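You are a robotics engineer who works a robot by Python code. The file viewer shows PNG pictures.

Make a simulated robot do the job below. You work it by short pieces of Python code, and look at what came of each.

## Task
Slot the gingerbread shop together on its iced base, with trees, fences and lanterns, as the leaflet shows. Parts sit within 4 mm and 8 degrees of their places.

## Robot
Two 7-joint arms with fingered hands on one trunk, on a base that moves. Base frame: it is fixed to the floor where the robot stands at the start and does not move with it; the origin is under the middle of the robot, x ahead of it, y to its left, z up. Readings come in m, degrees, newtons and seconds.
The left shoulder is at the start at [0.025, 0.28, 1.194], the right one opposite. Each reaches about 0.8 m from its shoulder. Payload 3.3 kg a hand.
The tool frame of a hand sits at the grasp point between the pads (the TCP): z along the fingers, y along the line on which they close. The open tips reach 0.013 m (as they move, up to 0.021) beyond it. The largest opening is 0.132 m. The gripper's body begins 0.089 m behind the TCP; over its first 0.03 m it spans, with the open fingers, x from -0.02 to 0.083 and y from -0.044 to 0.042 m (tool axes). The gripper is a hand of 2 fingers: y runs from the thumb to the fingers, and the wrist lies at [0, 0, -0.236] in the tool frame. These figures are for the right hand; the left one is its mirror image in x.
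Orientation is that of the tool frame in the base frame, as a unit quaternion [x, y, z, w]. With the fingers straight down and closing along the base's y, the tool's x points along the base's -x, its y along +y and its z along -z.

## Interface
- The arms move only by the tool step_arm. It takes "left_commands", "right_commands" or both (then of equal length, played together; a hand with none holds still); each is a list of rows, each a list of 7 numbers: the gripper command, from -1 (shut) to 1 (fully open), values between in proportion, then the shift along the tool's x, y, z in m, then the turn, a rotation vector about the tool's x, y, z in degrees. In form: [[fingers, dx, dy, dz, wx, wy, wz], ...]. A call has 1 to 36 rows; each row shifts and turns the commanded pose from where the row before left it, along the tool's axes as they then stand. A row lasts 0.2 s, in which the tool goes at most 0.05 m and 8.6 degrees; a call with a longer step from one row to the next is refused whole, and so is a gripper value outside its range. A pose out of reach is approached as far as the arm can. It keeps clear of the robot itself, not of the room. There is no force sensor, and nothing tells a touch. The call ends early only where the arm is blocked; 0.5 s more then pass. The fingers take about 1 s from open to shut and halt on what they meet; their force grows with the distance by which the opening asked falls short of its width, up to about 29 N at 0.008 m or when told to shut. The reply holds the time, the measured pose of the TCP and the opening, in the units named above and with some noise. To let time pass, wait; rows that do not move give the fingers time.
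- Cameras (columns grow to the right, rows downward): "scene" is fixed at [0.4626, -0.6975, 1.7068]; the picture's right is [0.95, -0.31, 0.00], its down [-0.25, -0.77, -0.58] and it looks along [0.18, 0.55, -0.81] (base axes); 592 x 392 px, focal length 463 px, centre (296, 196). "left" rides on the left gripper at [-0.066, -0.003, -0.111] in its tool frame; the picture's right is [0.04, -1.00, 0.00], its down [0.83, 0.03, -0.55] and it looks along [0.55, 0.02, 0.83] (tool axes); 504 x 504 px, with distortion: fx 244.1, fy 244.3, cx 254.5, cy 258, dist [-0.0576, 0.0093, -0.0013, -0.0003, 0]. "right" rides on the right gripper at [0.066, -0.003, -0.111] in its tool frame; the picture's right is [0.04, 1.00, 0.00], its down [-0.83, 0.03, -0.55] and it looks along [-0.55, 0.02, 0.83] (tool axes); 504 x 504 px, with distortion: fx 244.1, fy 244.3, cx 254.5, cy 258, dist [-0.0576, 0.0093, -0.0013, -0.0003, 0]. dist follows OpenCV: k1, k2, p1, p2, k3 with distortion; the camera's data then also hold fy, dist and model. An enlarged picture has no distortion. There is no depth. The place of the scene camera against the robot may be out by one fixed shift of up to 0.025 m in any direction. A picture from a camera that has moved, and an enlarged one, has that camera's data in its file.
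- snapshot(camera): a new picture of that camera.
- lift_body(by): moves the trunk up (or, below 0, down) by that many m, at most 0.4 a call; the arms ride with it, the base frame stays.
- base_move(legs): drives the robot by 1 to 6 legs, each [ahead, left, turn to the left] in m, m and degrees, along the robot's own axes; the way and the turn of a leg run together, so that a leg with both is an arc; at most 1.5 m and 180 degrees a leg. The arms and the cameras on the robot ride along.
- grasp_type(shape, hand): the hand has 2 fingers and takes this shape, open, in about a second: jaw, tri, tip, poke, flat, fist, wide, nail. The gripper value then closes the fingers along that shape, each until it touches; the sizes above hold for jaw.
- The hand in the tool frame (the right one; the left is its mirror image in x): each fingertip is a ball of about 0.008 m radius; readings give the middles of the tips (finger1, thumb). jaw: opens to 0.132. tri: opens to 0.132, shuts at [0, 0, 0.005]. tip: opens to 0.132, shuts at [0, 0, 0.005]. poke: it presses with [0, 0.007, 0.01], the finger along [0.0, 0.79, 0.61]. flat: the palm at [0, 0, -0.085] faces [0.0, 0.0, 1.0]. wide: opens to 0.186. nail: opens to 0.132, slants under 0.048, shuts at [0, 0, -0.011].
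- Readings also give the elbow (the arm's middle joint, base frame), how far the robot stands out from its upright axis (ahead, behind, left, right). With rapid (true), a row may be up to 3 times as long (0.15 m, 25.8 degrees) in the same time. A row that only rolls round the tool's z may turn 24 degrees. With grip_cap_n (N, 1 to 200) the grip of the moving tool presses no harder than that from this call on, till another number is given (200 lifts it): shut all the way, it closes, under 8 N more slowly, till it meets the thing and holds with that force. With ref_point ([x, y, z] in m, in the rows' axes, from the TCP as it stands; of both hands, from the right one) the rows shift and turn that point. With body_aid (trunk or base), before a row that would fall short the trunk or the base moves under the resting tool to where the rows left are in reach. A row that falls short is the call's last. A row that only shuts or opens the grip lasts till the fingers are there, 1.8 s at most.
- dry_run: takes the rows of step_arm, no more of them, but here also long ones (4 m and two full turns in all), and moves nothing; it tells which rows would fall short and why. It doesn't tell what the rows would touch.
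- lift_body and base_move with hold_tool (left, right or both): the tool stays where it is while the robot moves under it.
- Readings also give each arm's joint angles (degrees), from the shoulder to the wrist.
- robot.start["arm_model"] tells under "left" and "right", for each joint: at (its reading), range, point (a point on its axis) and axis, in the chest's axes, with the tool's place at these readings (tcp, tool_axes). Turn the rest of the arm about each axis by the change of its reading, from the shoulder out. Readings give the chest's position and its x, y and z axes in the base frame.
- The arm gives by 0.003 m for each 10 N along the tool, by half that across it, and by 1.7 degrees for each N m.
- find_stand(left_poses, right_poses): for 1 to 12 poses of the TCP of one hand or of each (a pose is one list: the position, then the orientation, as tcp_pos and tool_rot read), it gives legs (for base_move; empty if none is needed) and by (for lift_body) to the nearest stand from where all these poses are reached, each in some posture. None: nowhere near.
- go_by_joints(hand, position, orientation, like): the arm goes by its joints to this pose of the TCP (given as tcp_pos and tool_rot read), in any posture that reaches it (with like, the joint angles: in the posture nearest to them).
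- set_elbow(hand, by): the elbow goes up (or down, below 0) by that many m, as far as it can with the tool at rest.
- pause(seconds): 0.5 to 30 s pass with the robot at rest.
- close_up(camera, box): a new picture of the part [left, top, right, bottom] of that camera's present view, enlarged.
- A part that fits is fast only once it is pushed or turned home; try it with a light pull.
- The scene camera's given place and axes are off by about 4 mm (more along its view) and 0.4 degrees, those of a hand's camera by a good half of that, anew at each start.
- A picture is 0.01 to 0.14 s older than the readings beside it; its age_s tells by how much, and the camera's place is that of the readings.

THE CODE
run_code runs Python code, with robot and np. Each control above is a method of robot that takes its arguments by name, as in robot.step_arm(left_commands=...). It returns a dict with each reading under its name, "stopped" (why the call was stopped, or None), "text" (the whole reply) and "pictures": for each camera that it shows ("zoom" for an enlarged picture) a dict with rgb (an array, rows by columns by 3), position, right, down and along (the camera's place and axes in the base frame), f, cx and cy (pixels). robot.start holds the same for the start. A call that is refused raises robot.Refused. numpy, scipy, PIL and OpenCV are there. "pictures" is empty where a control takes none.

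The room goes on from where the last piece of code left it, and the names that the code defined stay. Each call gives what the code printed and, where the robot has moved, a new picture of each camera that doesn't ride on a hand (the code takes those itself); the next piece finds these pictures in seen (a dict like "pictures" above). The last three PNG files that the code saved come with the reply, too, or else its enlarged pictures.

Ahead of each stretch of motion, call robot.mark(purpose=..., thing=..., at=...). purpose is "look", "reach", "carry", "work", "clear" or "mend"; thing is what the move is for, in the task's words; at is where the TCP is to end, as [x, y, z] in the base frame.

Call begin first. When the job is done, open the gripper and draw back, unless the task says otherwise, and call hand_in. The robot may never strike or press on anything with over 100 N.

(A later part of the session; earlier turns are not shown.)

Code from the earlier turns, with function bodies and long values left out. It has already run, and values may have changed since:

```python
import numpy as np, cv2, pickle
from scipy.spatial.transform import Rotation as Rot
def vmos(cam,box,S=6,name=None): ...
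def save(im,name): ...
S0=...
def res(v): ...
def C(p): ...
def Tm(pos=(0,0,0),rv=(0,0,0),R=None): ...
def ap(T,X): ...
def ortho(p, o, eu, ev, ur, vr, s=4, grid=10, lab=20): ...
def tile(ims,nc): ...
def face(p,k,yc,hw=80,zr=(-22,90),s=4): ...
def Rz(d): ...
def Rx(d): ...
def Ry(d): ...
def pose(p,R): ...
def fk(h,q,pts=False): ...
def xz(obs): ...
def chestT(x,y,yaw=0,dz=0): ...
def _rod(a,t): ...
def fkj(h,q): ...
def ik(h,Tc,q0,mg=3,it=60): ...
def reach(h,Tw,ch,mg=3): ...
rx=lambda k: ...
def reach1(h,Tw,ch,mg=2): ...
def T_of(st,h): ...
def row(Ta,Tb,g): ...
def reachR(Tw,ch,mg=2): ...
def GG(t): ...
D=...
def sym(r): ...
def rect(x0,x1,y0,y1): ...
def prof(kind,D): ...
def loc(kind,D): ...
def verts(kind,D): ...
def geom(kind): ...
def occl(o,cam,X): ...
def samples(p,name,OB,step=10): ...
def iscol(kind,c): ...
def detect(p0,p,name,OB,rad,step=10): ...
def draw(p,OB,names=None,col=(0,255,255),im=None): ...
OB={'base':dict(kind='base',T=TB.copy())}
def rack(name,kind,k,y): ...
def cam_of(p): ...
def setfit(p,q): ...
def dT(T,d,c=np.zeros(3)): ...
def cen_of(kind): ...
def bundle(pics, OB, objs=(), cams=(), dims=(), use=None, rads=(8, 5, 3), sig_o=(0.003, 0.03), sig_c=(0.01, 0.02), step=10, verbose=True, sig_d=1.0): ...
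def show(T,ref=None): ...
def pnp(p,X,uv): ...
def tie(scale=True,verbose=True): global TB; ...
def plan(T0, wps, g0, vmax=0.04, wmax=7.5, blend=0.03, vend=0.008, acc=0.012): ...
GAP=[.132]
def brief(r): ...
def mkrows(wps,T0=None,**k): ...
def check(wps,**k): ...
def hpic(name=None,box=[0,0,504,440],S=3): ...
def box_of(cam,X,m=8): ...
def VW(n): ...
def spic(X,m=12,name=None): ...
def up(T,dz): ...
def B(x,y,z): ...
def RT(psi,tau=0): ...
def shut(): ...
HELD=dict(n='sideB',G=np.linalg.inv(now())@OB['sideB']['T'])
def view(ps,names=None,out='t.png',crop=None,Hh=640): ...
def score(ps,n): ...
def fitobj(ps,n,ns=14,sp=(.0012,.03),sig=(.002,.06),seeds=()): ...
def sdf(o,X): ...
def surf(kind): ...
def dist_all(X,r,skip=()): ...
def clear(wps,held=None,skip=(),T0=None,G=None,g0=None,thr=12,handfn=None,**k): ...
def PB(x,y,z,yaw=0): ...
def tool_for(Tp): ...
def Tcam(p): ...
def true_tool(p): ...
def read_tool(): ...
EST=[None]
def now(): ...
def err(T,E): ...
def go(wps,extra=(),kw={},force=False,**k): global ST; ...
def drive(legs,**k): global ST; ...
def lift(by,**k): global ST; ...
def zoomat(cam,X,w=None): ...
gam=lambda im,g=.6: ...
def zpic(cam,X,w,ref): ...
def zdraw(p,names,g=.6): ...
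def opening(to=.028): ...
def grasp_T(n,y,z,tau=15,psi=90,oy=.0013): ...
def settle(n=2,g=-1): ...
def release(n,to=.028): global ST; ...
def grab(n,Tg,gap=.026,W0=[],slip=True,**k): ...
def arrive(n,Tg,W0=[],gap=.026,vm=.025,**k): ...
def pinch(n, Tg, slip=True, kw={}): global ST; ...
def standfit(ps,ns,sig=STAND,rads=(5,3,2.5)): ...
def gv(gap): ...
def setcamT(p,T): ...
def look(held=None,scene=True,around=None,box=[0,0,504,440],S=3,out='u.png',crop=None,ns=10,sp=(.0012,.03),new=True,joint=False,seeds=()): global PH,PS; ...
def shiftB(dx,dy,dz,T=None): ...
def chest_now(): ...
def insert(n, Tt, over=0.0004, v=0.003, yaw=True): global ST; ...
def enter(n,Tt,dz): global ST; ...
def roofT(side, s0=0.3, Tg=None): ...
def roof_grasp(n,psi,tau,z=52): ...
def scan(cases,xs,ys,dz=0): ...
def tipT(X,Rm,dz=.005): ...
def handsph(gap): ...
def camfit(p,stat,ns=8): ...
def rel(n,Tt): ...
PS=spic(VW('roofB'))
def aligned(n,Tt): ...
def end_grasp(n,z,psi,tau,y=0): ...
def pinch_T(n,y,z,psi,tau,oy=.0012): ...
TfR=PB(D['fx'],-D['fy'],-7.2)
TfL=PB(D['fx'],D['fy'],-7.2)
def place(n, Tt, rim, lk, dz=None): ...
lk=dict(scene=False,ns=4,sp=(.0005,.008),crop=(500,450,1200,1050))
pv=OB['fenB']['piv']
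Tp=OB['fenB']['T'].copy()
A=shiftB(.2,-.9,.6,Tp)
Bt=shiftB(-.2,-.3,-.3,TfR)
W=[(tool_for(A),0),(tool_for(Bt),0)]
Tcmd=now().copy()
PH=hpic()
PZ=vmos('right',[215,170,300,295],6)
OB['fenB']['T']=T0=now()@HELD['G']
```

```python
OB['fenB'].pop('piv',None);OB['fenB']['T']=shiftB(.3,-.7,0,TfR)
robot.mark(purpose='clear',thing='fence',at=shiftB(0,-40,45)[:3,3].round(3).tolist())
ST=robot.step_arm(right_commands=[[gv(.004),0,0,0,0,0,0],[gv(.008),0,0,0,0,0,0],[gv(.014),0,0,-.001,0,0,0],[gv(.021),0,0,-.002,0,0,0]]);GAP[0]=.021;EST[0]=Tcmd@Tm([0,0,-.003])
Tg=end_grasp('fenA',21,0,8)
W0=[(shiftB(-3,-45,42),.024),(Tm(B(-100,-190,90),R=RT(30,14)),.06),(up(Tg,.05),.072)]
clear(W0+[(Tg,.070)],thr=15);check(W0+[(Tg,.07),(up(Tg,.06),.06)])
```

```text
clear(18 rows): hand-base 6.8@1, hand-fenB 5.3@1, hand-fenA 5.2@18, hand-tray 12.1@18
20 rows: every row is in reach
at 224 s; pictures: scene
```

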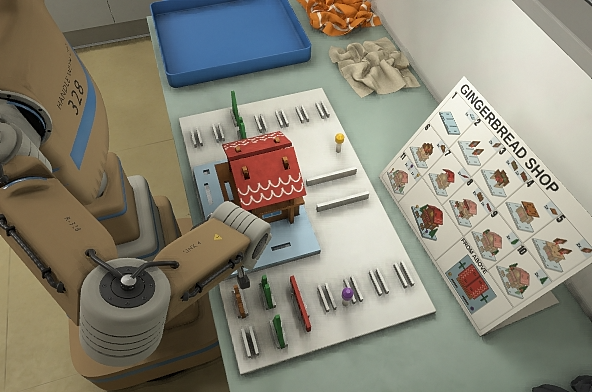

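```python
robot.mark(purpose='reach',thing='second fence',at=Tg[:3,3].round(3).tolist())
arrive('fenA',Tg,W0,gap=.071,vm=.015);print(ST['right_finger_gap'],ST['right_fingertips'])
TT=look(None,around=['fenB'],crop=(0,300,1650,1200));standfit([PS,PH],['fenB'],sig=(.001,.01));rel('fenB',TfR)
print((ap(np.linalg.inv(OB['fenA']['T']),ap(TT,ST['right_fingertips']))*1000).round(1))
```

```text
clear(20 rows): hand-base 6.8@1, hand-fenB 5.3@1
go t 228.1 rows 21 miss [ 1.6  0.2 -1. ] [0.23 0.09 0.33] gap 0.0708 q [103, 76, -119, 128, -69, -14, 49] 
0.0708 [[0.0004, 0.0433, 0.0048], [-0.0003, -0.0439, 0.0054]]
 cam n 954 med 0.57 scores [690, 677] of 1662 sd [0.06 0.07 0.08]
 tool -81.4 -209.2 7.8 | 179.69 7.80 -179.67  vs plan [ 1.2  0.6 -0.7] [0.3  0.2  0.37]
  fenB -87.8 -61.6 -7.3 | 0.02 -0.00 0.37 [(62, 0.36)]
 rel fenB [ 0.1  0.3 -0.1] [ 0.02 -0.    0.37]
[[  0.5  43.9  20.7]
 [  1.9 -43.3  19.7]]
at 228 s; pictures: scene, u.png
```

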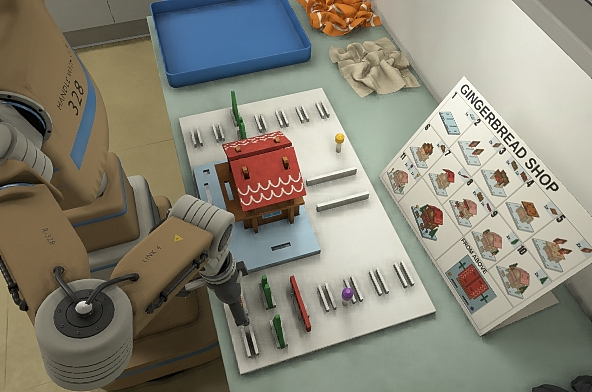

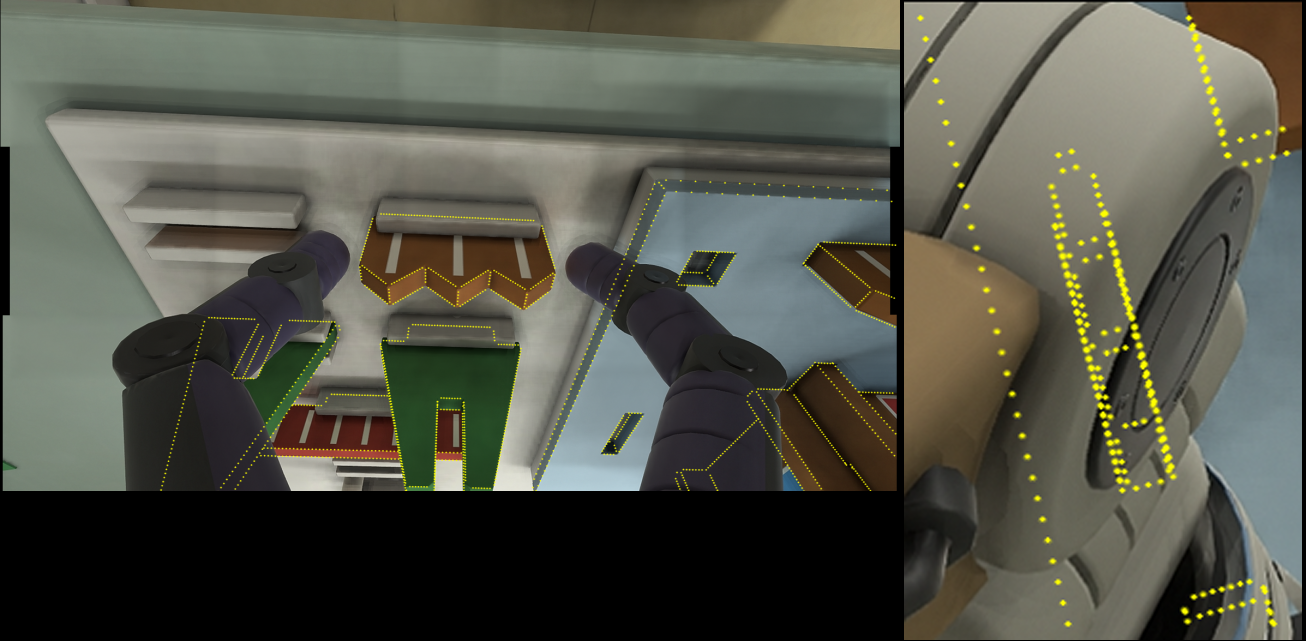

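```python
T1=shiftB(-1.1,-.3,.3)
ST=robot.step_arm(right_commands=[row(now(),T1,gv(.066)),[gv(.062),0,0,0,0,0,0],[gv(.057),0,0,0,0,0,0]]+shut());EST[0]=T1;GAP[0]=0;print(ST['right_finger_gap'],ST['right_fingertips'])
HELD.update(n='fenA',G=np.linalg.inv(now())@OB['fenA']['T'])
Th=tool_for(up(TfL,.015));T=now()
W=[(up(T,.018),0,.008),(shiftB(-8,5,70),0),(shiftB(-8,-50,46,Th),0),(shiftB(-2,0,22,Th),0),(Th,0)]
clear(W,'fenA',blend=.02,handfn=lambda g:handsph(.058),thr=15)
robot.mark(purpose='carry',thing='second fence',at=tool_for(TfL)[:3,3].round(3).tolist())
go(W,blend=.02,extra=settle(),vend=.004);print(ST['right_fingertips'])
TT=look('fenA',ns=12,sp=(.001,.03),crop=(400,450,1300,1050));rel('fenA',TfL)
```

```text
0.0529 [[-0.0011, 0.0345, 0.005], [-0.0001, -0.035, 0.0039]]
 clear(13 rows): hand-base 14.7@1, hand-tray 14.1@1, part-tray 2.2@1, part-base 7.9@13
NOT MOVED right hand would fall short: row 8 (row 8: joint 3, 4 at its end (1 is at the shoulder); short by 0.01 m and 0.0 degrees; another posture of the arm reaches the last pose; with body_aid the robot looks for a place from which the rows are in reach)
right fingertips at the last pose, as now bent (base frame): [[0.475, -0.022, 0.858], [0.475, -0.092, 0.859]]
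Traceback (most recent call last):
  File "code123", line 9, in <module>
    go(W,blend=.02,extra=settle(),vend=.004);print(ST['right_fingertips'])
    ~~^^^^^^^^^^^^^^^^^^^^^^^^^^^^^^^^^^^^^^
RuntimeError: dry run
at 230 s; pictures: scene
```

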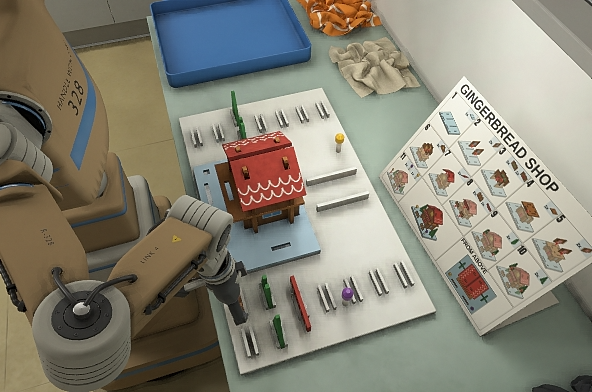

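```python
cs_=dict(m1=tipT(B(-92,-100,70),RT(0,8)),m2=tipT(B(-92,-60,70),RT(0,8)),m3=tipT(B(-92,10,65),RT(0,8)),fl=tipT(B(-88,62,14),RT(0,8)),flu=tipT(B(-88,62,60),RT(0,8)),
 rg20=tipT(B(30,-250,4),RT(180,20)),rg15=tipT(B(30,-250,4),RT(180,15)),rgu=tipT(B(30,-250,110),RT(180,15)),rp=tipT(B(-46,0,92),RT(0,15)),rpu=tipT(B(-60,0,115),RT(0,15)),rpv=tipT(B(-70,-110,120),RT(20,15)))
for dz in(0,.06,.1):
    print('dz',dz);scan(cs_,(.184,.16),(.082,.03),dz)
TaT=OB['floor']['T']@Tm(np.array([D['Fax'],0,D['t']-D['uT']])/1000)
for tau in(10,15,20):
    g=end_grasp('rail',20,0,tau);Tq=TaT@np.linalg.inv(OB['rail']['T'])@g;print(tau,end='');clear([(Tq,.12)],T0=up(Tq,.016),g0=.12,thr=20,skip=('fenA',))
    clear([(g,.118)],T0=up(g,.09),g0=.118,thr=20,skip=('rail','fenA'))
```

```text
dz 0
0.184 0.082 m1:3 m2:2 rg20:7 rgu:2 rpv:6
0.184 0.03 m1:2 rpv:9
0.16 0.082 rg20:18 rg15:4 rgu:11
0.16 0.03 rg20:10 rgu:1
dz 0.06
0.184 0.082 rg20:10
0.184 0.03 rg20:2 rpv:2
0.16 0.082 rg20:22 rg15:7 rgu:4
0.16 0.03 rg20:14
dz 0.1
0.184 0.082 rg20:15
0.184 0.03 rg20:7
0.16 0.082 rg20:27 rg15:12 rgu:4
0.16 0.03 rg20:19 rg15:4
10 clear(2 rows): hand-upA 9.0@2, hand-upB 8.8@2, hand-roofA 1.6@1, hand-roofB 3.0@1, hand-floor 4.3@2
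 clear(5 rows): hand-tray 11.1@5
15 clear(2 rows): hand-upA 11.5@2, hand-upB 11.3@2, hand-roofA 3.6@1, hand-roofB 4.9@1, hand-floor 4.3@2
 clear(5 rows): hand-ttopR 16.7@5, hand-tray 11.1@5
20 clear(2 rows): hand-upA 11.6@2, hand-upB 11.5@2, hand-roofA 5.5@1, hand-roofB 6.9@1, hand-floor 4.3@2
 clear(5 rows): hand-ttopR 9.0@5, hand-tray 11.1@5, hand-tlowR 17.5@5
at 230 s; pictures: none, as the robot has not moved
```

```python
E0=now().copy();lift(.06);print(err(now(),up(E0,.06)));EST[0]=up(E0,.06)
W=[(shiftB(-8,40,8),0),(shiftB(-6,-50,46,Th),0),(shiftB(-2,0,22,Th),0),(Th,0)]
clear(W,'fenA',blend=.02,handfn=lambda g:handsph(.058),thr=15)
go(W,blend=.02,extra=settle(),vend=.004);print(ST['right_fingertips'])
TT=look('fenA',ns=12,sp=(.001,.03),crop=(400,450,1300,1050));rel('fenA',TfL)
```

```text
chest [0.1928, 0.0821, 1.2537] None tool -83.2 -209.6 67.9 | 179.71 7.93 -179.67
[-0.8 -0.1 -0.2] [-0.01 -0.13 -0.  ]
 clear(10 rows): part-base 7.9@10
go t 234.1 rows 13 miss [ 0.1 -0.1 -1.1] [-0.11 -0.06 -0.14] gap 0.0527 q [94, 10, -119, 123, -67, -20, 110] 
[[-0.0011, 0.0345, 0.005], [-0.0001, -0.035, 0.0039]]
 cam n 1250 med 0.57 scores [912, 911] of 2051 sd [0.04 0.05 0.06]
 fit fenA -86.5 62.1 7.7 | -0.62 -0.14 -0.19  scores [152, 151, 151, 151, 151] of 272  sd [0.1  0.04 0.12 0.18 0.12 0.16] med [0.42, 0.17]
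 slip 0.2 0.8 0.2 | -0.48 0.14 -0.16
 tool -87.4 61.7 33.1 | 179.83 8.07 -179.64  vs plan [ 1.  -0.5 -0.3] [-0.14 -0.27 -0.03]
 rel fenA [ 1.3  0.4 14.9] [-0.62 -0.14 -0.19]
at 234 s; pictures: scene, u.png
```

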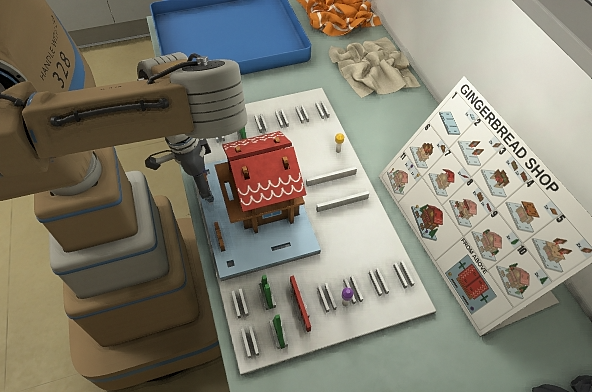

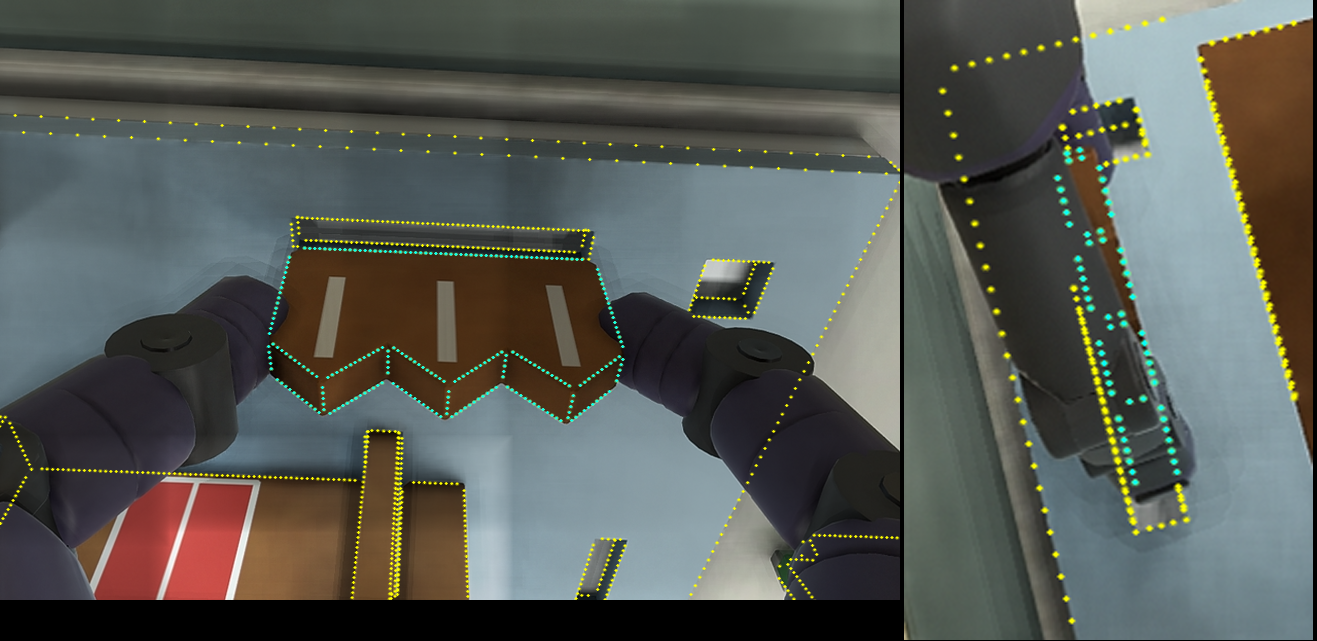

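```python
def enter(n,Tt,dz):
    Tp=OB[n]['T'];dy=Rot.from_matrix(Tt[:3,:3]@Tp[:3,:3].T).as_rotvec()[2];Rm=Rz(np.degrees(dy))@Tp[:3,:3]
    p=np.r_[Tt[:2,3],Tp[2,3]];A=tool_for(Tm(p-[0,0,.0002],R=Rm));Bt=tool_for(Tm(p-[0,0,dz],R=Rm))
    global ST
    rows=[row(now(),A,-1)];EST[0]=A;rows+=mkrows([(Bt,0)],vmax=.0015,vend=.0007,acc=.001)+settle(1)
    ST=robot.step_arm(right_commands=rows);EST[0]=Bt;CMD[0]=Bt.copy();print('enter rows',len(rows),ST['stopped'])
CMD=[None]
lk=dict(ns=4,sp=(.0005,.008),crop=(400,450,1300,1050))
go([(tool_for(up(TfL,.0092)),0)],vmax=.003,vend=.002,extra=settle())
look('fenA',**lk);rel('fenA',TfL)
Tcmd=place('fenA',TfL,.0078,lk)
```

```text
go t 235.0 rows 4 miss [-0.8 -0.3  0.1] [-0.24 -0.08 -0.26] gap 0.0527 q [93, 10, -119, 123, -66, -21, 110] 
 cam n 1225 med 0.58 scores [867, 851] of 2140 sd [0.04 0.05 0.07]
 fit fenA -88.1 61.4 2.2 | 0.80 -0.29 0.41  scores [149, 145, 144, 143] of 273  sd [0.11 0.04 0.14 0.19 0.13 0.17] med [0.41, 0.48]
 slip -0.0 0.2 0.1 | 0.95 -0.09 0.61
 tool -89.0 60.6 27.5 | 179.36 8.14 -179.71  vs plan [-0.3 -0.6  0.2] [-0.15 -0.2  -0.2 ]
 rel fenA [-0.4 -0.8  9.4] [ 0.8  -0.29  0.41]
enter rows 5 None
 cam n 1105 med 0.58 scores [779, 778, 778, 778] of 2026 sd [0.04 0.05 0.07]
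 fit fenA -86.8 62.1 0.1 | 0.86 -1.50 -0.07  scores [145, 145, 144, 144] of 293  sd [0.1  0.05 0.13 0.19 0.13 0.16] med [0.47, 0.63]
 slip 0.6 0.1 0.2 | 0.11 -1.22 0.04
 tool -88.2 61.2 25.2 | 179.41 8.13 179.79  vs plan [0.4 0.1 1.3] [-0.05  0.01 -0.1 ]
 rel fenA [ 0.5 -0.1  7.3] [ 0.85 -1.51 -0.06]
NOT ENTERED
at 236 s; pictures: scene, u.png
```

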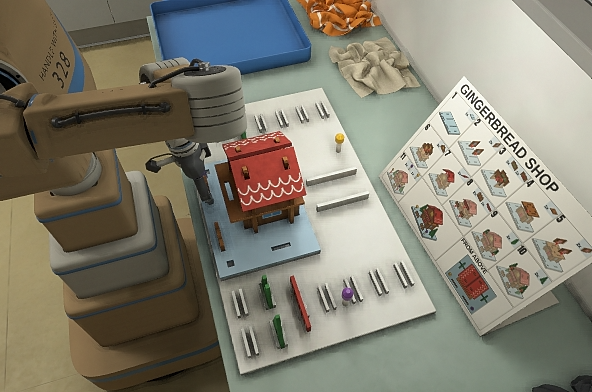

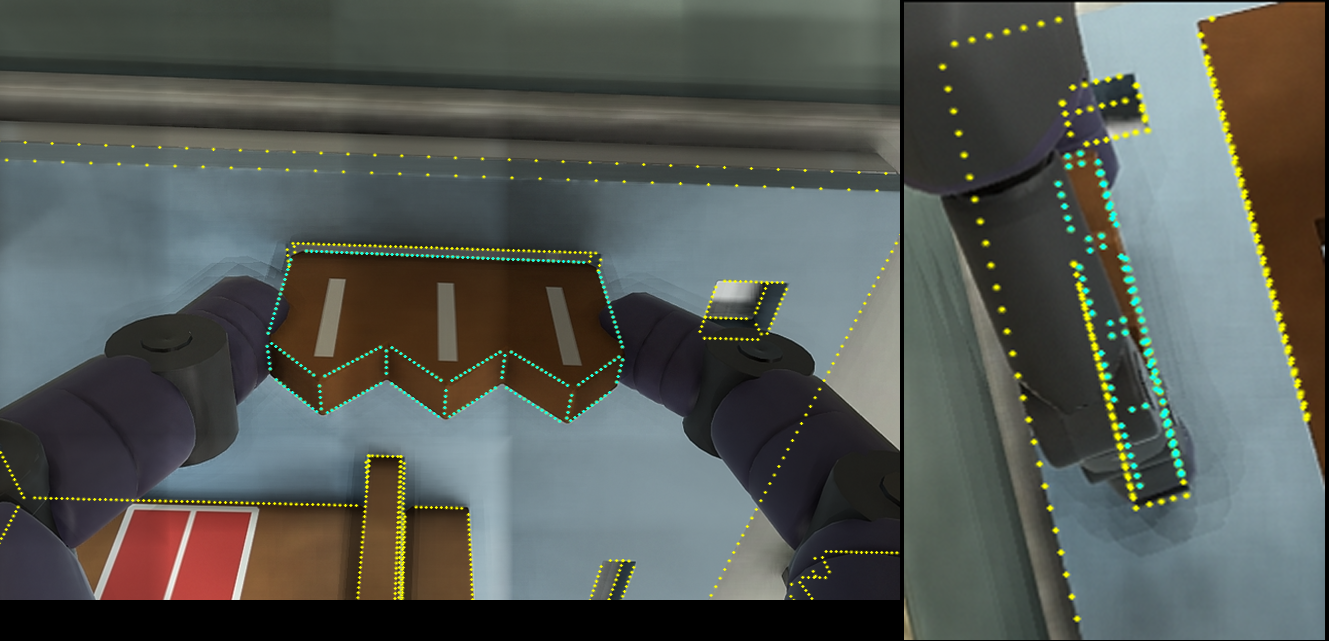

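```python
robot.mark(purpose='mend',thing='second fence',at=tool_for(TfL)[:3,3].round(3).tolist())
EST[0]=CMD[0].copy()
ST=robot.step_arm(right_commands=[row(now(),shiftB(0,0,1.8),-1),row(shiftB(0,0,1.8),shiftB(-1.1,0,1.8),-1),row(shiftB(-1.1,0,1.8),shiftB(-1.1,0,.8),-1),row(shiftB(-1.1,0,.8),shiftB(-1.1,0,-.5),-1)]+settle(1));EST[0]=shiftB(-1.1,0,-.5);CMD[0]=now().copy()
look('fenA',**lk);rel('fenA',TfL)
```

```text
cam n 1086 med 0.60 scores [753, 752, 751, 751] of 2014 sd [0.05 0.05 0.07]
 fit fenA -88.9 62.4 0.1 | -0.25 1.88 -0.61  scores [150, 147, 140, 135] of 301  sd [0.1  0.04 0.12 0.17 0.13 0.17] med [0.5, 0.39]
 slip -1.2 -0.3 0.3 | -1.08 3.40 -0.59
 tool -89.1 61.8 25.0 | 179.46 8.15 179.80  vs plan [0.7 0.7 1.6] [-0.1  -0.02 -0.09]
 rel fenA [-0.4  0.5  7.3] [-0.23  1.88 -0.6 ]
at 237 s; pictures: scene, u.png
```

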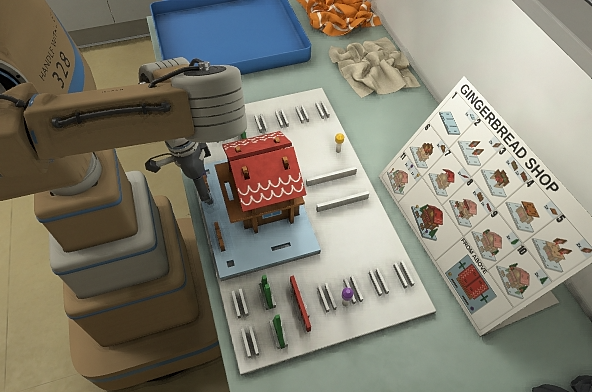

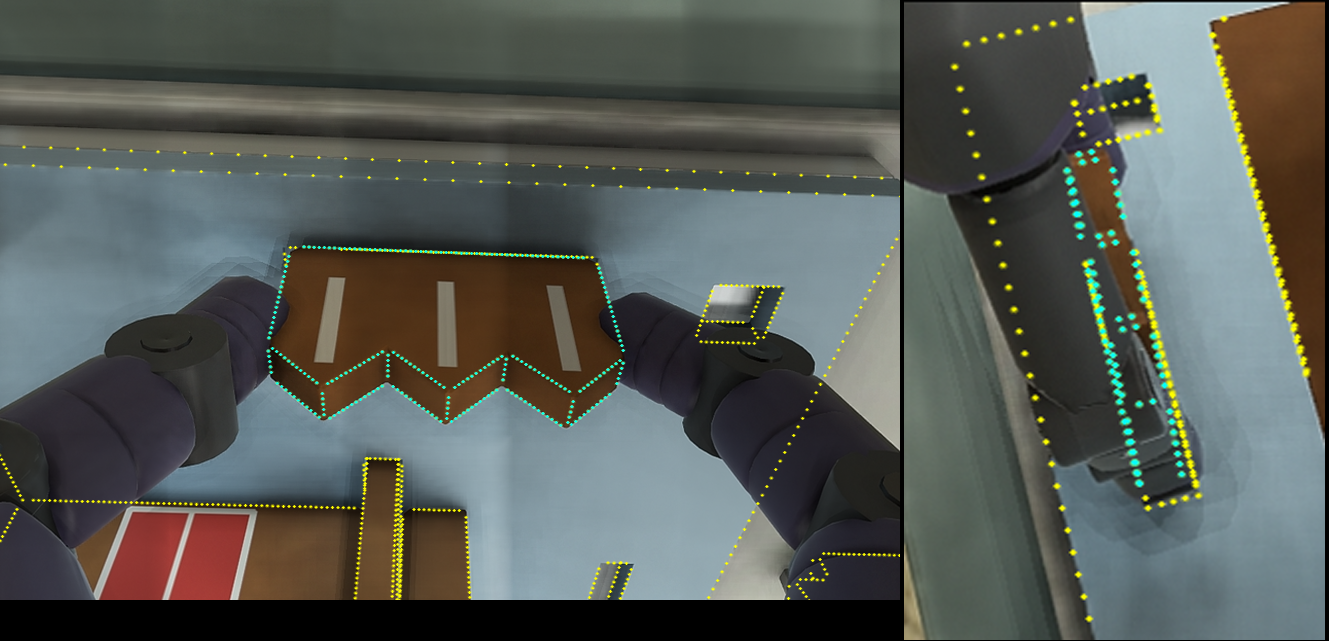

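```python
EST[0]=CMD[0].copy();c=OB['fenA']['T'][:3,3]
A=shiftB(0,0,2.0);Bt=Tm(c,R=Rz(.45))@Tm(-c)@shiftB(.45,-.3,2.0)
ST=robot.step_arm(right_commands=[row(now(),A,-1),row(A,Bt,-1)]+settle(2));EST[0]=Bt;CMD[0]=Bt.copy()
def lookz(n,box,seeds=(),sp=(.0005,.008),scene=True):
    global PH,PS,PZ
    PH=hpic();OB[n]['T']=now()@HELD['G'];camfit(PH,[k for k in OB if k!=n]);TT=true_tool(PH);OB[n]['T']=TT@HELD['G'];OB[n]['piv']=ap(np.linalg.inv(HELD['G']),[0,0,.005])
    PZ=vmos('right',box,6);PZ['fit']=PH['fit'];ps=[PZ,PH]
    if scene:PS=spic(VW(n));PS['fit']=dict(S0['fit']);ps.append(PS)
    T0=OB[n]['T'].copy();fitobj(ps,n,6,sp,seeds=[dT(T0,[0,0,0,*np.radians(s)],OB[n]['piv']) for s in seeds])
    G=np.linalg.inv(TT)@OB[n]['T'];print(' slip',show(G,HELD['G']),' tool vs plan',err(TT,now()));HELD['G']=G;EST[0]=TT
    save(zdraw(PZ,['base',n]),'t.png')
lookz('fenA',[185,195,335,275],seeds=[(0,-1,0),(0,-2,0)]);rel('fenA',TfL);print(show(OB['fenA']['T'],TfL))
```

```text
cam n 1115 med 0.60 scores [780, 780, 780, 780] of 2045 sd [0.05 0.05 0.07]
 fit fenA -87.9 61.7 0.2 | -0.32 0.19 -0.27  scores [353, 350, 349, 348, 345] of 720  sd [0.05 0.02 0.06 0.06 0.06 0.06] med [0.68, 0.36, 0.6]
 slip 0.7 0.1 -0.6 | -0.04 -1.84 -0.17  tool vs plan [0.6 0.2 0.2] [-0.11  0.13 -0.05]
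 rel fenA [-0.  -0.1  7.4] [-0.31  0.19 -0.27]
-0.1 -0.2 7.4 | -0.32 0.19 -0.27
at 238 s; pictures: scene, t.png
```

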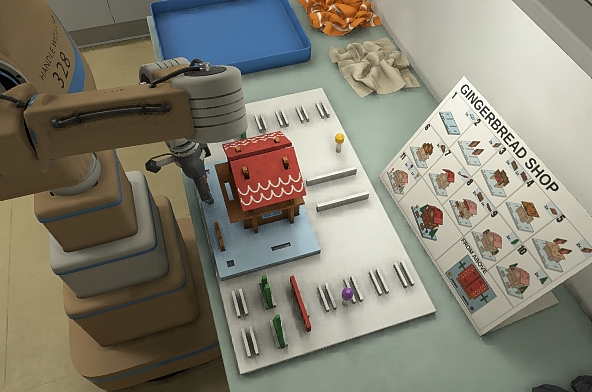

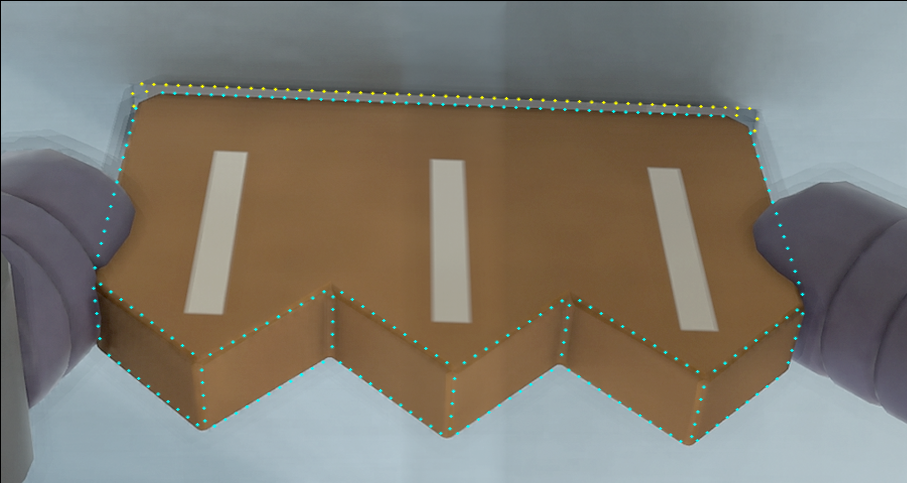

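```python
robot.mark(purpose='carry',thing='second fence',at=tool_for(TfL)[:3,3].round(3).tolist())
go([(shiftB(0,0,-2.5),0)],vmax=.001,vend=.0007,extra=settle(1))
look('fenA',**lk);rel('fenA',TfL)
h=OB['fenA']['T'][2,3]-TfL[2,3]
if h<.0062:
    Tcmd=insert('fenA',TfL,over=.0006);look('fenA',**lk);rel('fenA',TfL)
```

```text
go t 239.2 rows 4 miss [-0.6  0.1 -0.6] [ 0.08  0.2  -0.03] gap 0.053 q [92, 11, -119, 122, -66, -21, 109] 
 cam n 1131 med 0.58 scores [782, 775, 774, 773] of 2060 sd [0.04 0.05 0.07]
 fit fenA -87.4 61.3 -1.6 | -0.20 0.05 -0.14  scores [150, 150, 150, 150] of 270  sd [0.1  0.04 0.12 0.17 0.12 0.16] med [0.4, 0.23]
 slip 0.0 0.0 0.1 | 0.09 -0.16 0.14
 tool -88.2 60.6 23.7 | 179.44 7.99 -179.71  vs plan [ 0.5 -0.4  0.6] [0.03 0.02 0.  ]
 rel fenA [ 0.5 -0.6  5.6] [-0.2   0.05 -0.14]
insert rows 6 None miss [-1.2  0.7  0.4] [ 0.02  0.06 -0.23] gap 0.053
 cam n 1041 med 0.60 scores [729, 728, 728, 726] of 1968 sd [0.04 0.05 0.07]
 fit fenA -90.6 62.6 -7.6 | 0.74 3.45 0.44  scores [106, 106, 106, 105] of 228  sd [0.18 0.06 0.13 0.28 0.52 0.3 ] med [0.51, 0.3]
 slip -2.0 0.5 0.2 | 0.96 3.42 0.64
 tool -89.4 61.4 17.5 | 179.46 8.00 -179.75  vs plan [-0.8  0.2  0. ] [-0.02 -0.02 -0.18]
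 rel fenA [-1.6  0.4 -0.5] [0.74 3.45 0.42]
at 241 s; pictures: scene, u.png
```

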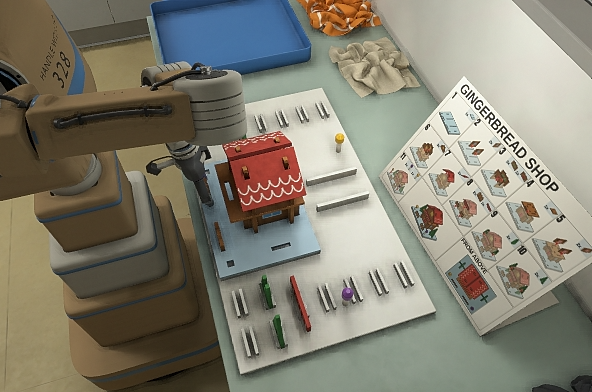

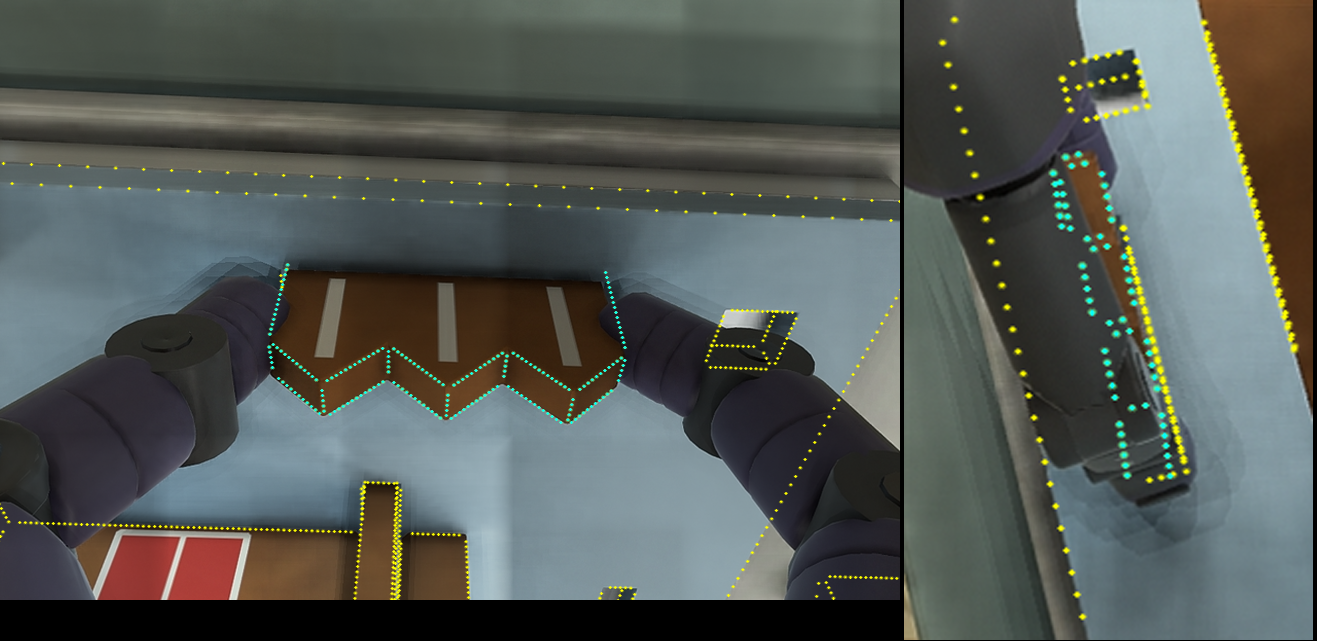

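```python
OB['fenA'].pop('piv',None);OB['fenA']['T']=shiftB(-.6,0,0,TfL);EST[0]=up(now(),-.0003)
robot.mark(purpose='clear',thing='second fence',at=shiftB(0,0,50)[:3,3].round(3).tolist())
ST=robot.step_arm(right_commands=[[gv(g),0,0,0,0,0,0] for g in(.055,.060,.072)]);GAP[0]=.072
Tg=end_grasp('rail',20,0,18)
W0=[(shiftB(-3,0,48),.074),(Tm(B(-92,-90,85),R=RT(0,8)),.09),(Tm(B(-50,-215,125),R=RT(0,12)),.118),(Tm(B(28,-250,95),R=RT(0,16)),.122),(up(Tg,.04),.122)]
clear(W0+[(Tg,.121)],thr=15);check(W0+[(Tg,.12),(up(Tg,.1),.11)])
```

```text
clear(16 rows): hand-base 7.6@1, hand-fenA 6.0@1, hand-floor 14.1@8, hand-rail 4.3@16, hand-ttopR 12.1@16, hand-tray 11.1@16
18 rows: every row is in reach
at 242 s; pictures: scene
```

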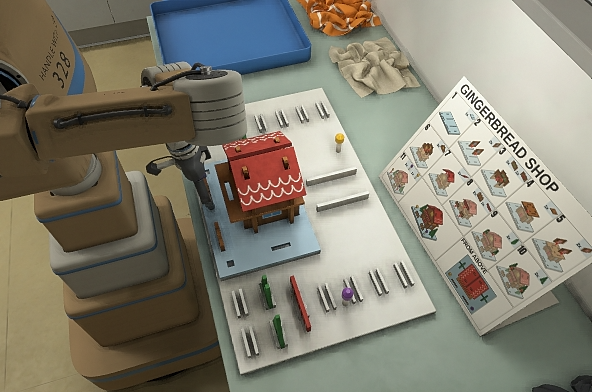

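```python
robot.mark(purpose='reach',thing='balcony rail',at=Tg[:3,3].round(3).tolist())
arrive('rail',Tg,W0,gap=.121,vm=.015);print(ST['right_finger_gap'],ST['right_fingertips'])
TT=look(None,around=['fenA','fenB','floor'],crop=(0,200,1650,1100));standfit([PS],['fenA','fenB'],sig=(.001,.001,.001,.005,.02,.02));rel('fenA',TfL);rel('fenB',TfR)
print((ap(np.linalg.inv(OB['rail']['T']),ap(TT,ST['right_fingertips']))*1000).round(1))
```

```text
clear(17 rows): hand-base 7.7@1, hand-fenA 6.0@1, hand-tray 11.1@17
go t 246.3 rows 18 miss [ 1.7  1.6 -2.3] [0.11 0.45 0.35] gap 0.1197 q [91, 66, -122, 99, -43, -14, 29] 
0.1197 [[-0.0002, 0.0695, 0.0051], [0.0009, -0.0692, 0.004]]
 cam n 829 med 0.70 scores [522, 508, 502, 373] of 1288 sd [0.02 0.03 0.02]
 tool 29.7 -248.6 5.7 | 179.92 17.54 -179.66  vs plan [ 1.2  0.9 -1.7] [0.08 0.46 0.36]
  fenA -88.5 61.9 -7.2 | 0.03 0.04 0.04 [(48, 0.26)]
  fenB -87.8 -61.5 -7.2 | 0.01 0.05 0.64 [(11, 0.35)]
 rel fenA [-0.6 -0.1 -0. ] [0.03 0.04 0.04]
 rel fenB [ 0.   0.4 -0. ] [0.01 0.05 0.64]
[[  0.9  70.4  18.4]
 [  0.4 -68.3  18.9]]
at 246 s; pictures: scene, u.png
```

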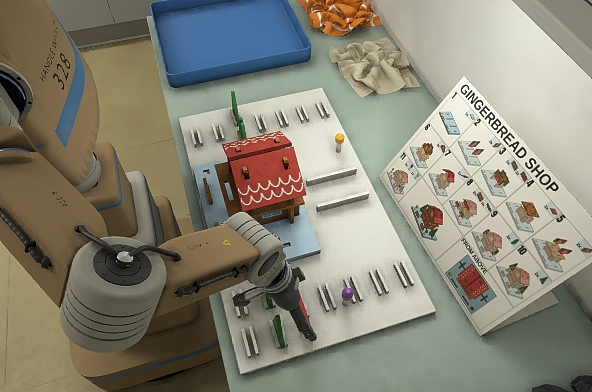

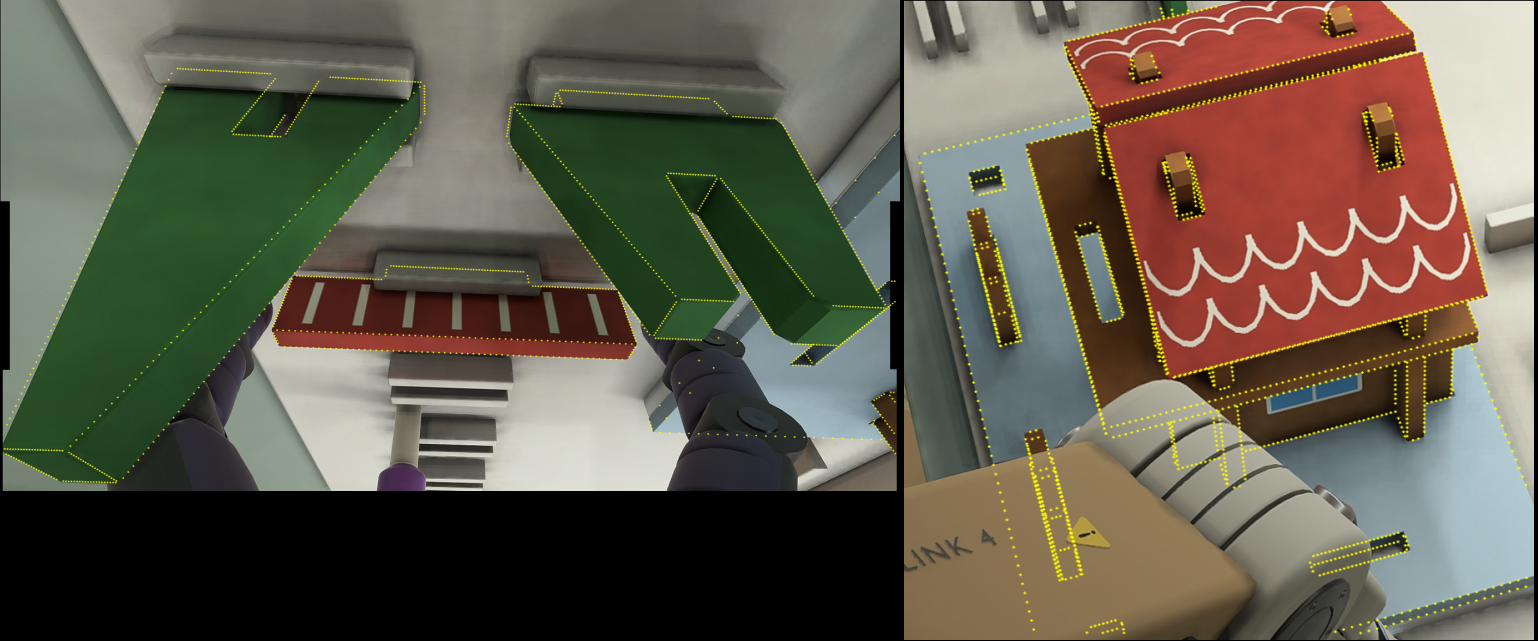

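```python
P_tree=PH
T1=shiftB(-.6,-1.0,1.2)
ST=robot.step_arm(right_commands=[row(now(),T1,gv(.116)),[gv(.112),0,0,0,0,0,0],[gv(.107),0,0,0,0,0,0]]+shut());EST[0]=T1;GAP[0]=0;print(ST['right_finger_gap'],ST['right_fingertips'])
HELD.update(n='rail',G=np.linalg.inv(now())@OB['rail']['T'])
TaT=OB['floor']['T']@Tm(np.array([D['Fax'],0,D['t']-D['uT']+.3])/1000);print(show(TaT))
Th=tool_for(up(TaT,.014));T=now()
W=[(shiftB(.5,0,18),0,.008),(shiftB(6,0,125),0),(shiftB(-10,-215,38,Th),0),(shiftB(-26,-130,24,Th),0),(shiftB(-22,-10,8,Th),0),(Th,0)]
clear(W,'rail',blend=.02,handfn=lambda g:handsph(.108),thr=15);check(W,blend=.02)
```

```text
0.1096 [[-0.0002, 0.0606, 0.0066], [-0.0001, -0.0591, 0.0057]]
-45.9 0.3 70.9 | -0.15 0.07 0.05
 clear(16 rows): hand-ttopR 14.4@1, hand-tray 13.0@1, part-tray 2.1@1, part-floor 7.2@16, hand-upA 7.5@16, hand-roofA 4.6@16, hand-roofB 5.2@16, hand-upB 6.8@16, part-upA 9.6@16, part-upB 9.6@16
16 rows: right hand would fall short: row 11, 12, 13 (row 11: joint 3, 4 at its end (1 is at the shoulder); short by 0.02 m and 0.0 degrees; another posture of the arm reaches the last pose; with body_aid the robot looks for a place from which the rows are in reach)
at 248 s; pictures: scene
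```

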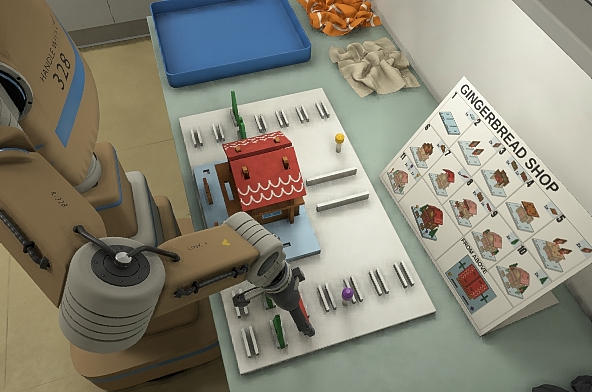

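```python
def lean(T,d):return Tm(T[:3,3],R=Ry(d)@T[:3,:3])
W=[(shiftB(.5,0,18),0,.008),(shiftB(6,0,125),0),(lean(shiftB(-10,-215,38,Th),10),0),(lean(shiftB(-26,-130,24,Th),14),0),(lean(shiftB(-24,-50,14,Th),12),0),(lean(shiftB(-14,0,6,Th),6),0),(Th,0)]
clear(W,'rail',blend=.02,handfn=lambda g:handsph(.108),thr=15);check(W+[(tool_for(TaT),0),(shiftB(-15,0,30,Th),0)],blend=.02)
```

```text
clear(16 rows): hand-ttopR 14.4@1, hand-tray 13.1@1, part-tray 2.2@1, part-floor 7.2@16, hand-roofA 4.6@16, hand-roofB 5.2@16, hand-upA 7.5@16, hand-upB 6.8@16, part-upA 9.6@16, part-upB 9.6@16
18 rows: every row is in reach
at 248 s; pictures: scene
```

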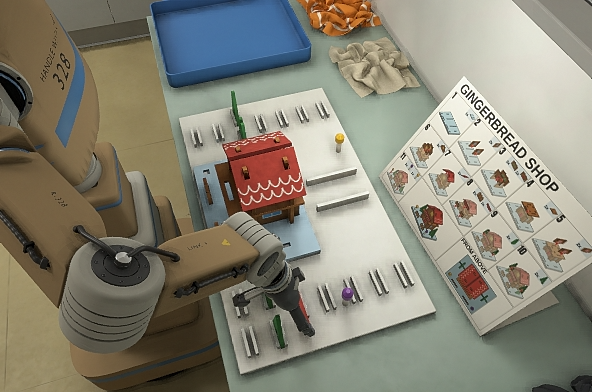

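```python
W[-1]=(shiftB(-4,0,0,Th),0)
robot.mark(purpose='carry',thing='balcony rail',at=tool_for(TaT)[:3,3].round(3).tolist())
go(W,blend=.02,extra=settle(),vend=.004,vmax=.035);print(ST['right_fingertips'])
TT=look('rail',ns=12,sp=(.001,.03),crop=(200,450,1450,1100));rel('rail',TaT)
```

```text
go t 252.3 rows 20 miss [ 0.8  0.6 -0.3] [ 0.24 -0.38 -0.22] gap 0.1093 q [107, 23, -116, 138, -72, -21, 113] 
[[-0.0002, 0.0606, 0.0066], [-0.0001, -0.0591, 0.0057]]
 cam n 1705 med 0.56 scores [1251, 1243] of 2359 sd [0.05 0.04 0.04]
 fit rail -48.8 1.4 85.1 | -0.05 -1.83 -0.14  scores [267, 267, 265, 265, 263] of 396  sd [0.06 0.11 0.06 0.12 0.11 0.11] med [0.17, 0.44]
 slip 0.3 0.9 -0.2 | -0.04 -1.43 0.04
 tool -50.3 0.4 109.5 | 179.93 17.94 -179.82  vs plan [0.6 0.2 0.3] [ 0.13 -0.47 -0.23]
 rel rail [-3.4  1.1 14.1] [ 0.09 -1.91 -0.19]
at 252 s; pictures: scene, u.png
```

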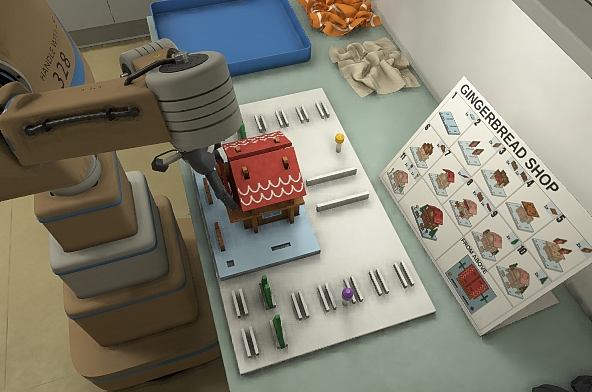

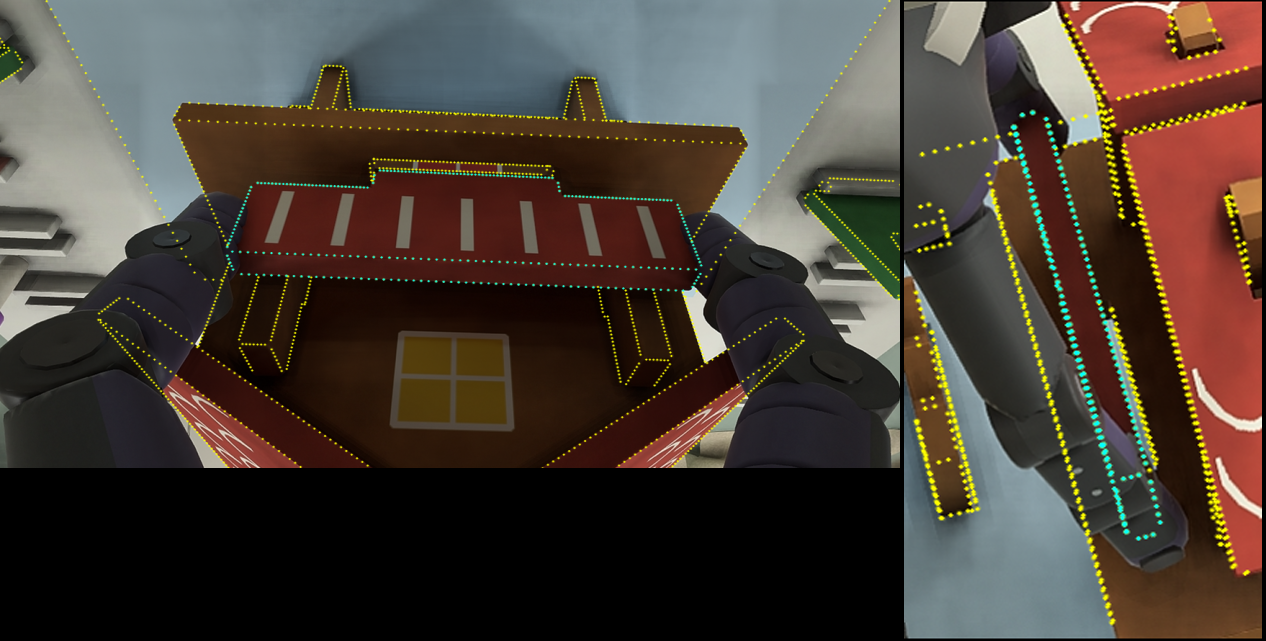

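```python
W=[(tool_for(up(TaT,.0088)),0)];clear(W,'rail',handfn=lambda g:handsph(.108),thr=8)
go(W,vmax=.003,vend=.002,wmax=1.5,extra=settle())
lookz('rail',[140,190,385,275]);rel('rail',TaT);print(show(OB['rail']['T'],TaT))
```

```text
clear(1 rows): hand-roofA 5.3@1, hand-roofB 5.6@1, part-floor 2.2@1, hand-upA 6.9@1, hand-upB 7.2@1
go t 253.4 rows 5 miss [-1.4 -0.3 -1.3] [-0.18  0.16  0.32] gap 0.1093 q [106, 24, -116, 135, -71, -19, 108] 
 cam n 1664 med 0.54 scores [1185, 1182] of 2378 sd [0.05 0.03 0.03]
 fit rail -46.7 -0.2 79.5 | -0.38 0.20 0.31  scores [511, 511, 507, 501, 494] of 776  sd [0.04 0.06 0.05 0.1  0.06 0.09] med [0.28, 0.13, 0.67]
 slip 0.0 -0.0 -0.1 | -0.05 0.01 -0.04  tool vs plan [-0.7 -0.3 -0.2] [-0.18  0.11  0.3 ]
 rel rail [-0.7 -0.4  8.5] [-0.23  0.12  0.27]
-0.8 -0.5 8.5 | -0.23 0.12 0.27
at 253 s; pictures: scene, t.png
```

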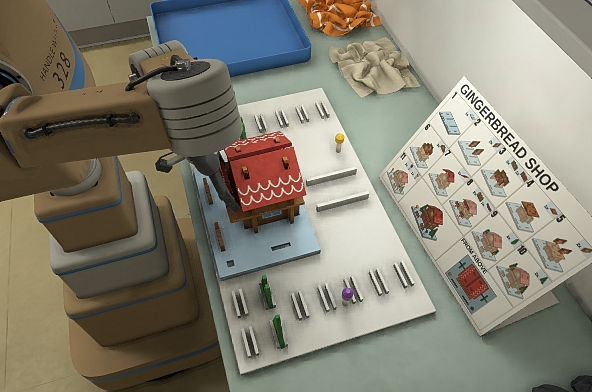

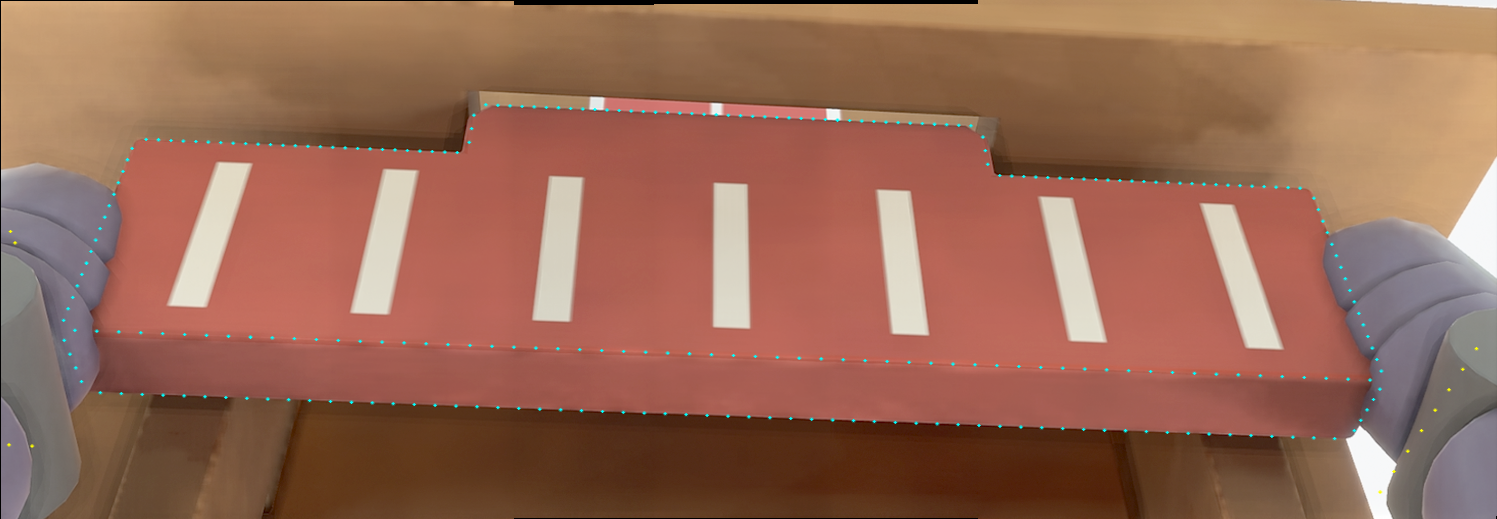

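```python
standfit([PZ,PH,PS],['floor'],sig=(.0005,.0005,.0001,.0005,.0005,.003))
TaT=OB['floor']['T']@Tm(np.array([D['Fax'],0,D['t']-D['uT']+.3])/1000);print(show(TaT))
def centre(n,Tt,dz,gain=.9):
    Tp=OB[n]['T'];dy=Rot.from_matrix(Tt[:3,:3]@Tp[:3,:3].T).as_rotvec()[2];Rm=Rz(np.degrees(dy)*gain)@Tp[:3,:3]
    A=tool_for(Tm(np.r_[Tp[:2,3]+gain*(Tt[:2,3]-Tp[:2,3]),Tp[2,3]-dz],R=Rm))
    global ST
    ST=robot.step_arm(right_commands=[row(now(),A,-1)]+settle(2));EST[0]=A
centre('rail',TaT,.0008)
lookz('rail',[140,190,385,275]);print(show(OB['rail']['T'],TaT))
```

```text
floor 29.0 0.3 70.0 | -0.14 0.08 -0.04 [(101, 0.2), (203, 0.26), (44, 0.24)]
-45.9 0.3 71.0 | -0.14 0.08 -0.04
 cam n 1654 med 0.50 scores [1234, 1230] of 2367 sd [0.05 0.03 0.03]
 fit rail -45.5 -0.2 78.2 | -0.37 0.24 -0.17  scores [506, 505, 505, 505, 500] of 776  sd [0.04 0.06 0.05 0.1  0.06 0.09] med [0.32, 0.16, 0.64]
 slip 0.0 -0.0 0.0 | 0.03 -0.04 0.02  tool vs plan [ 0.5 -0.4 -0.5] [-0.02  0.08 -0.18]
0.4 -0.5 7.2 | -0.23 0.16 -0.12
at 254 s; pictures: scene, t.png
```

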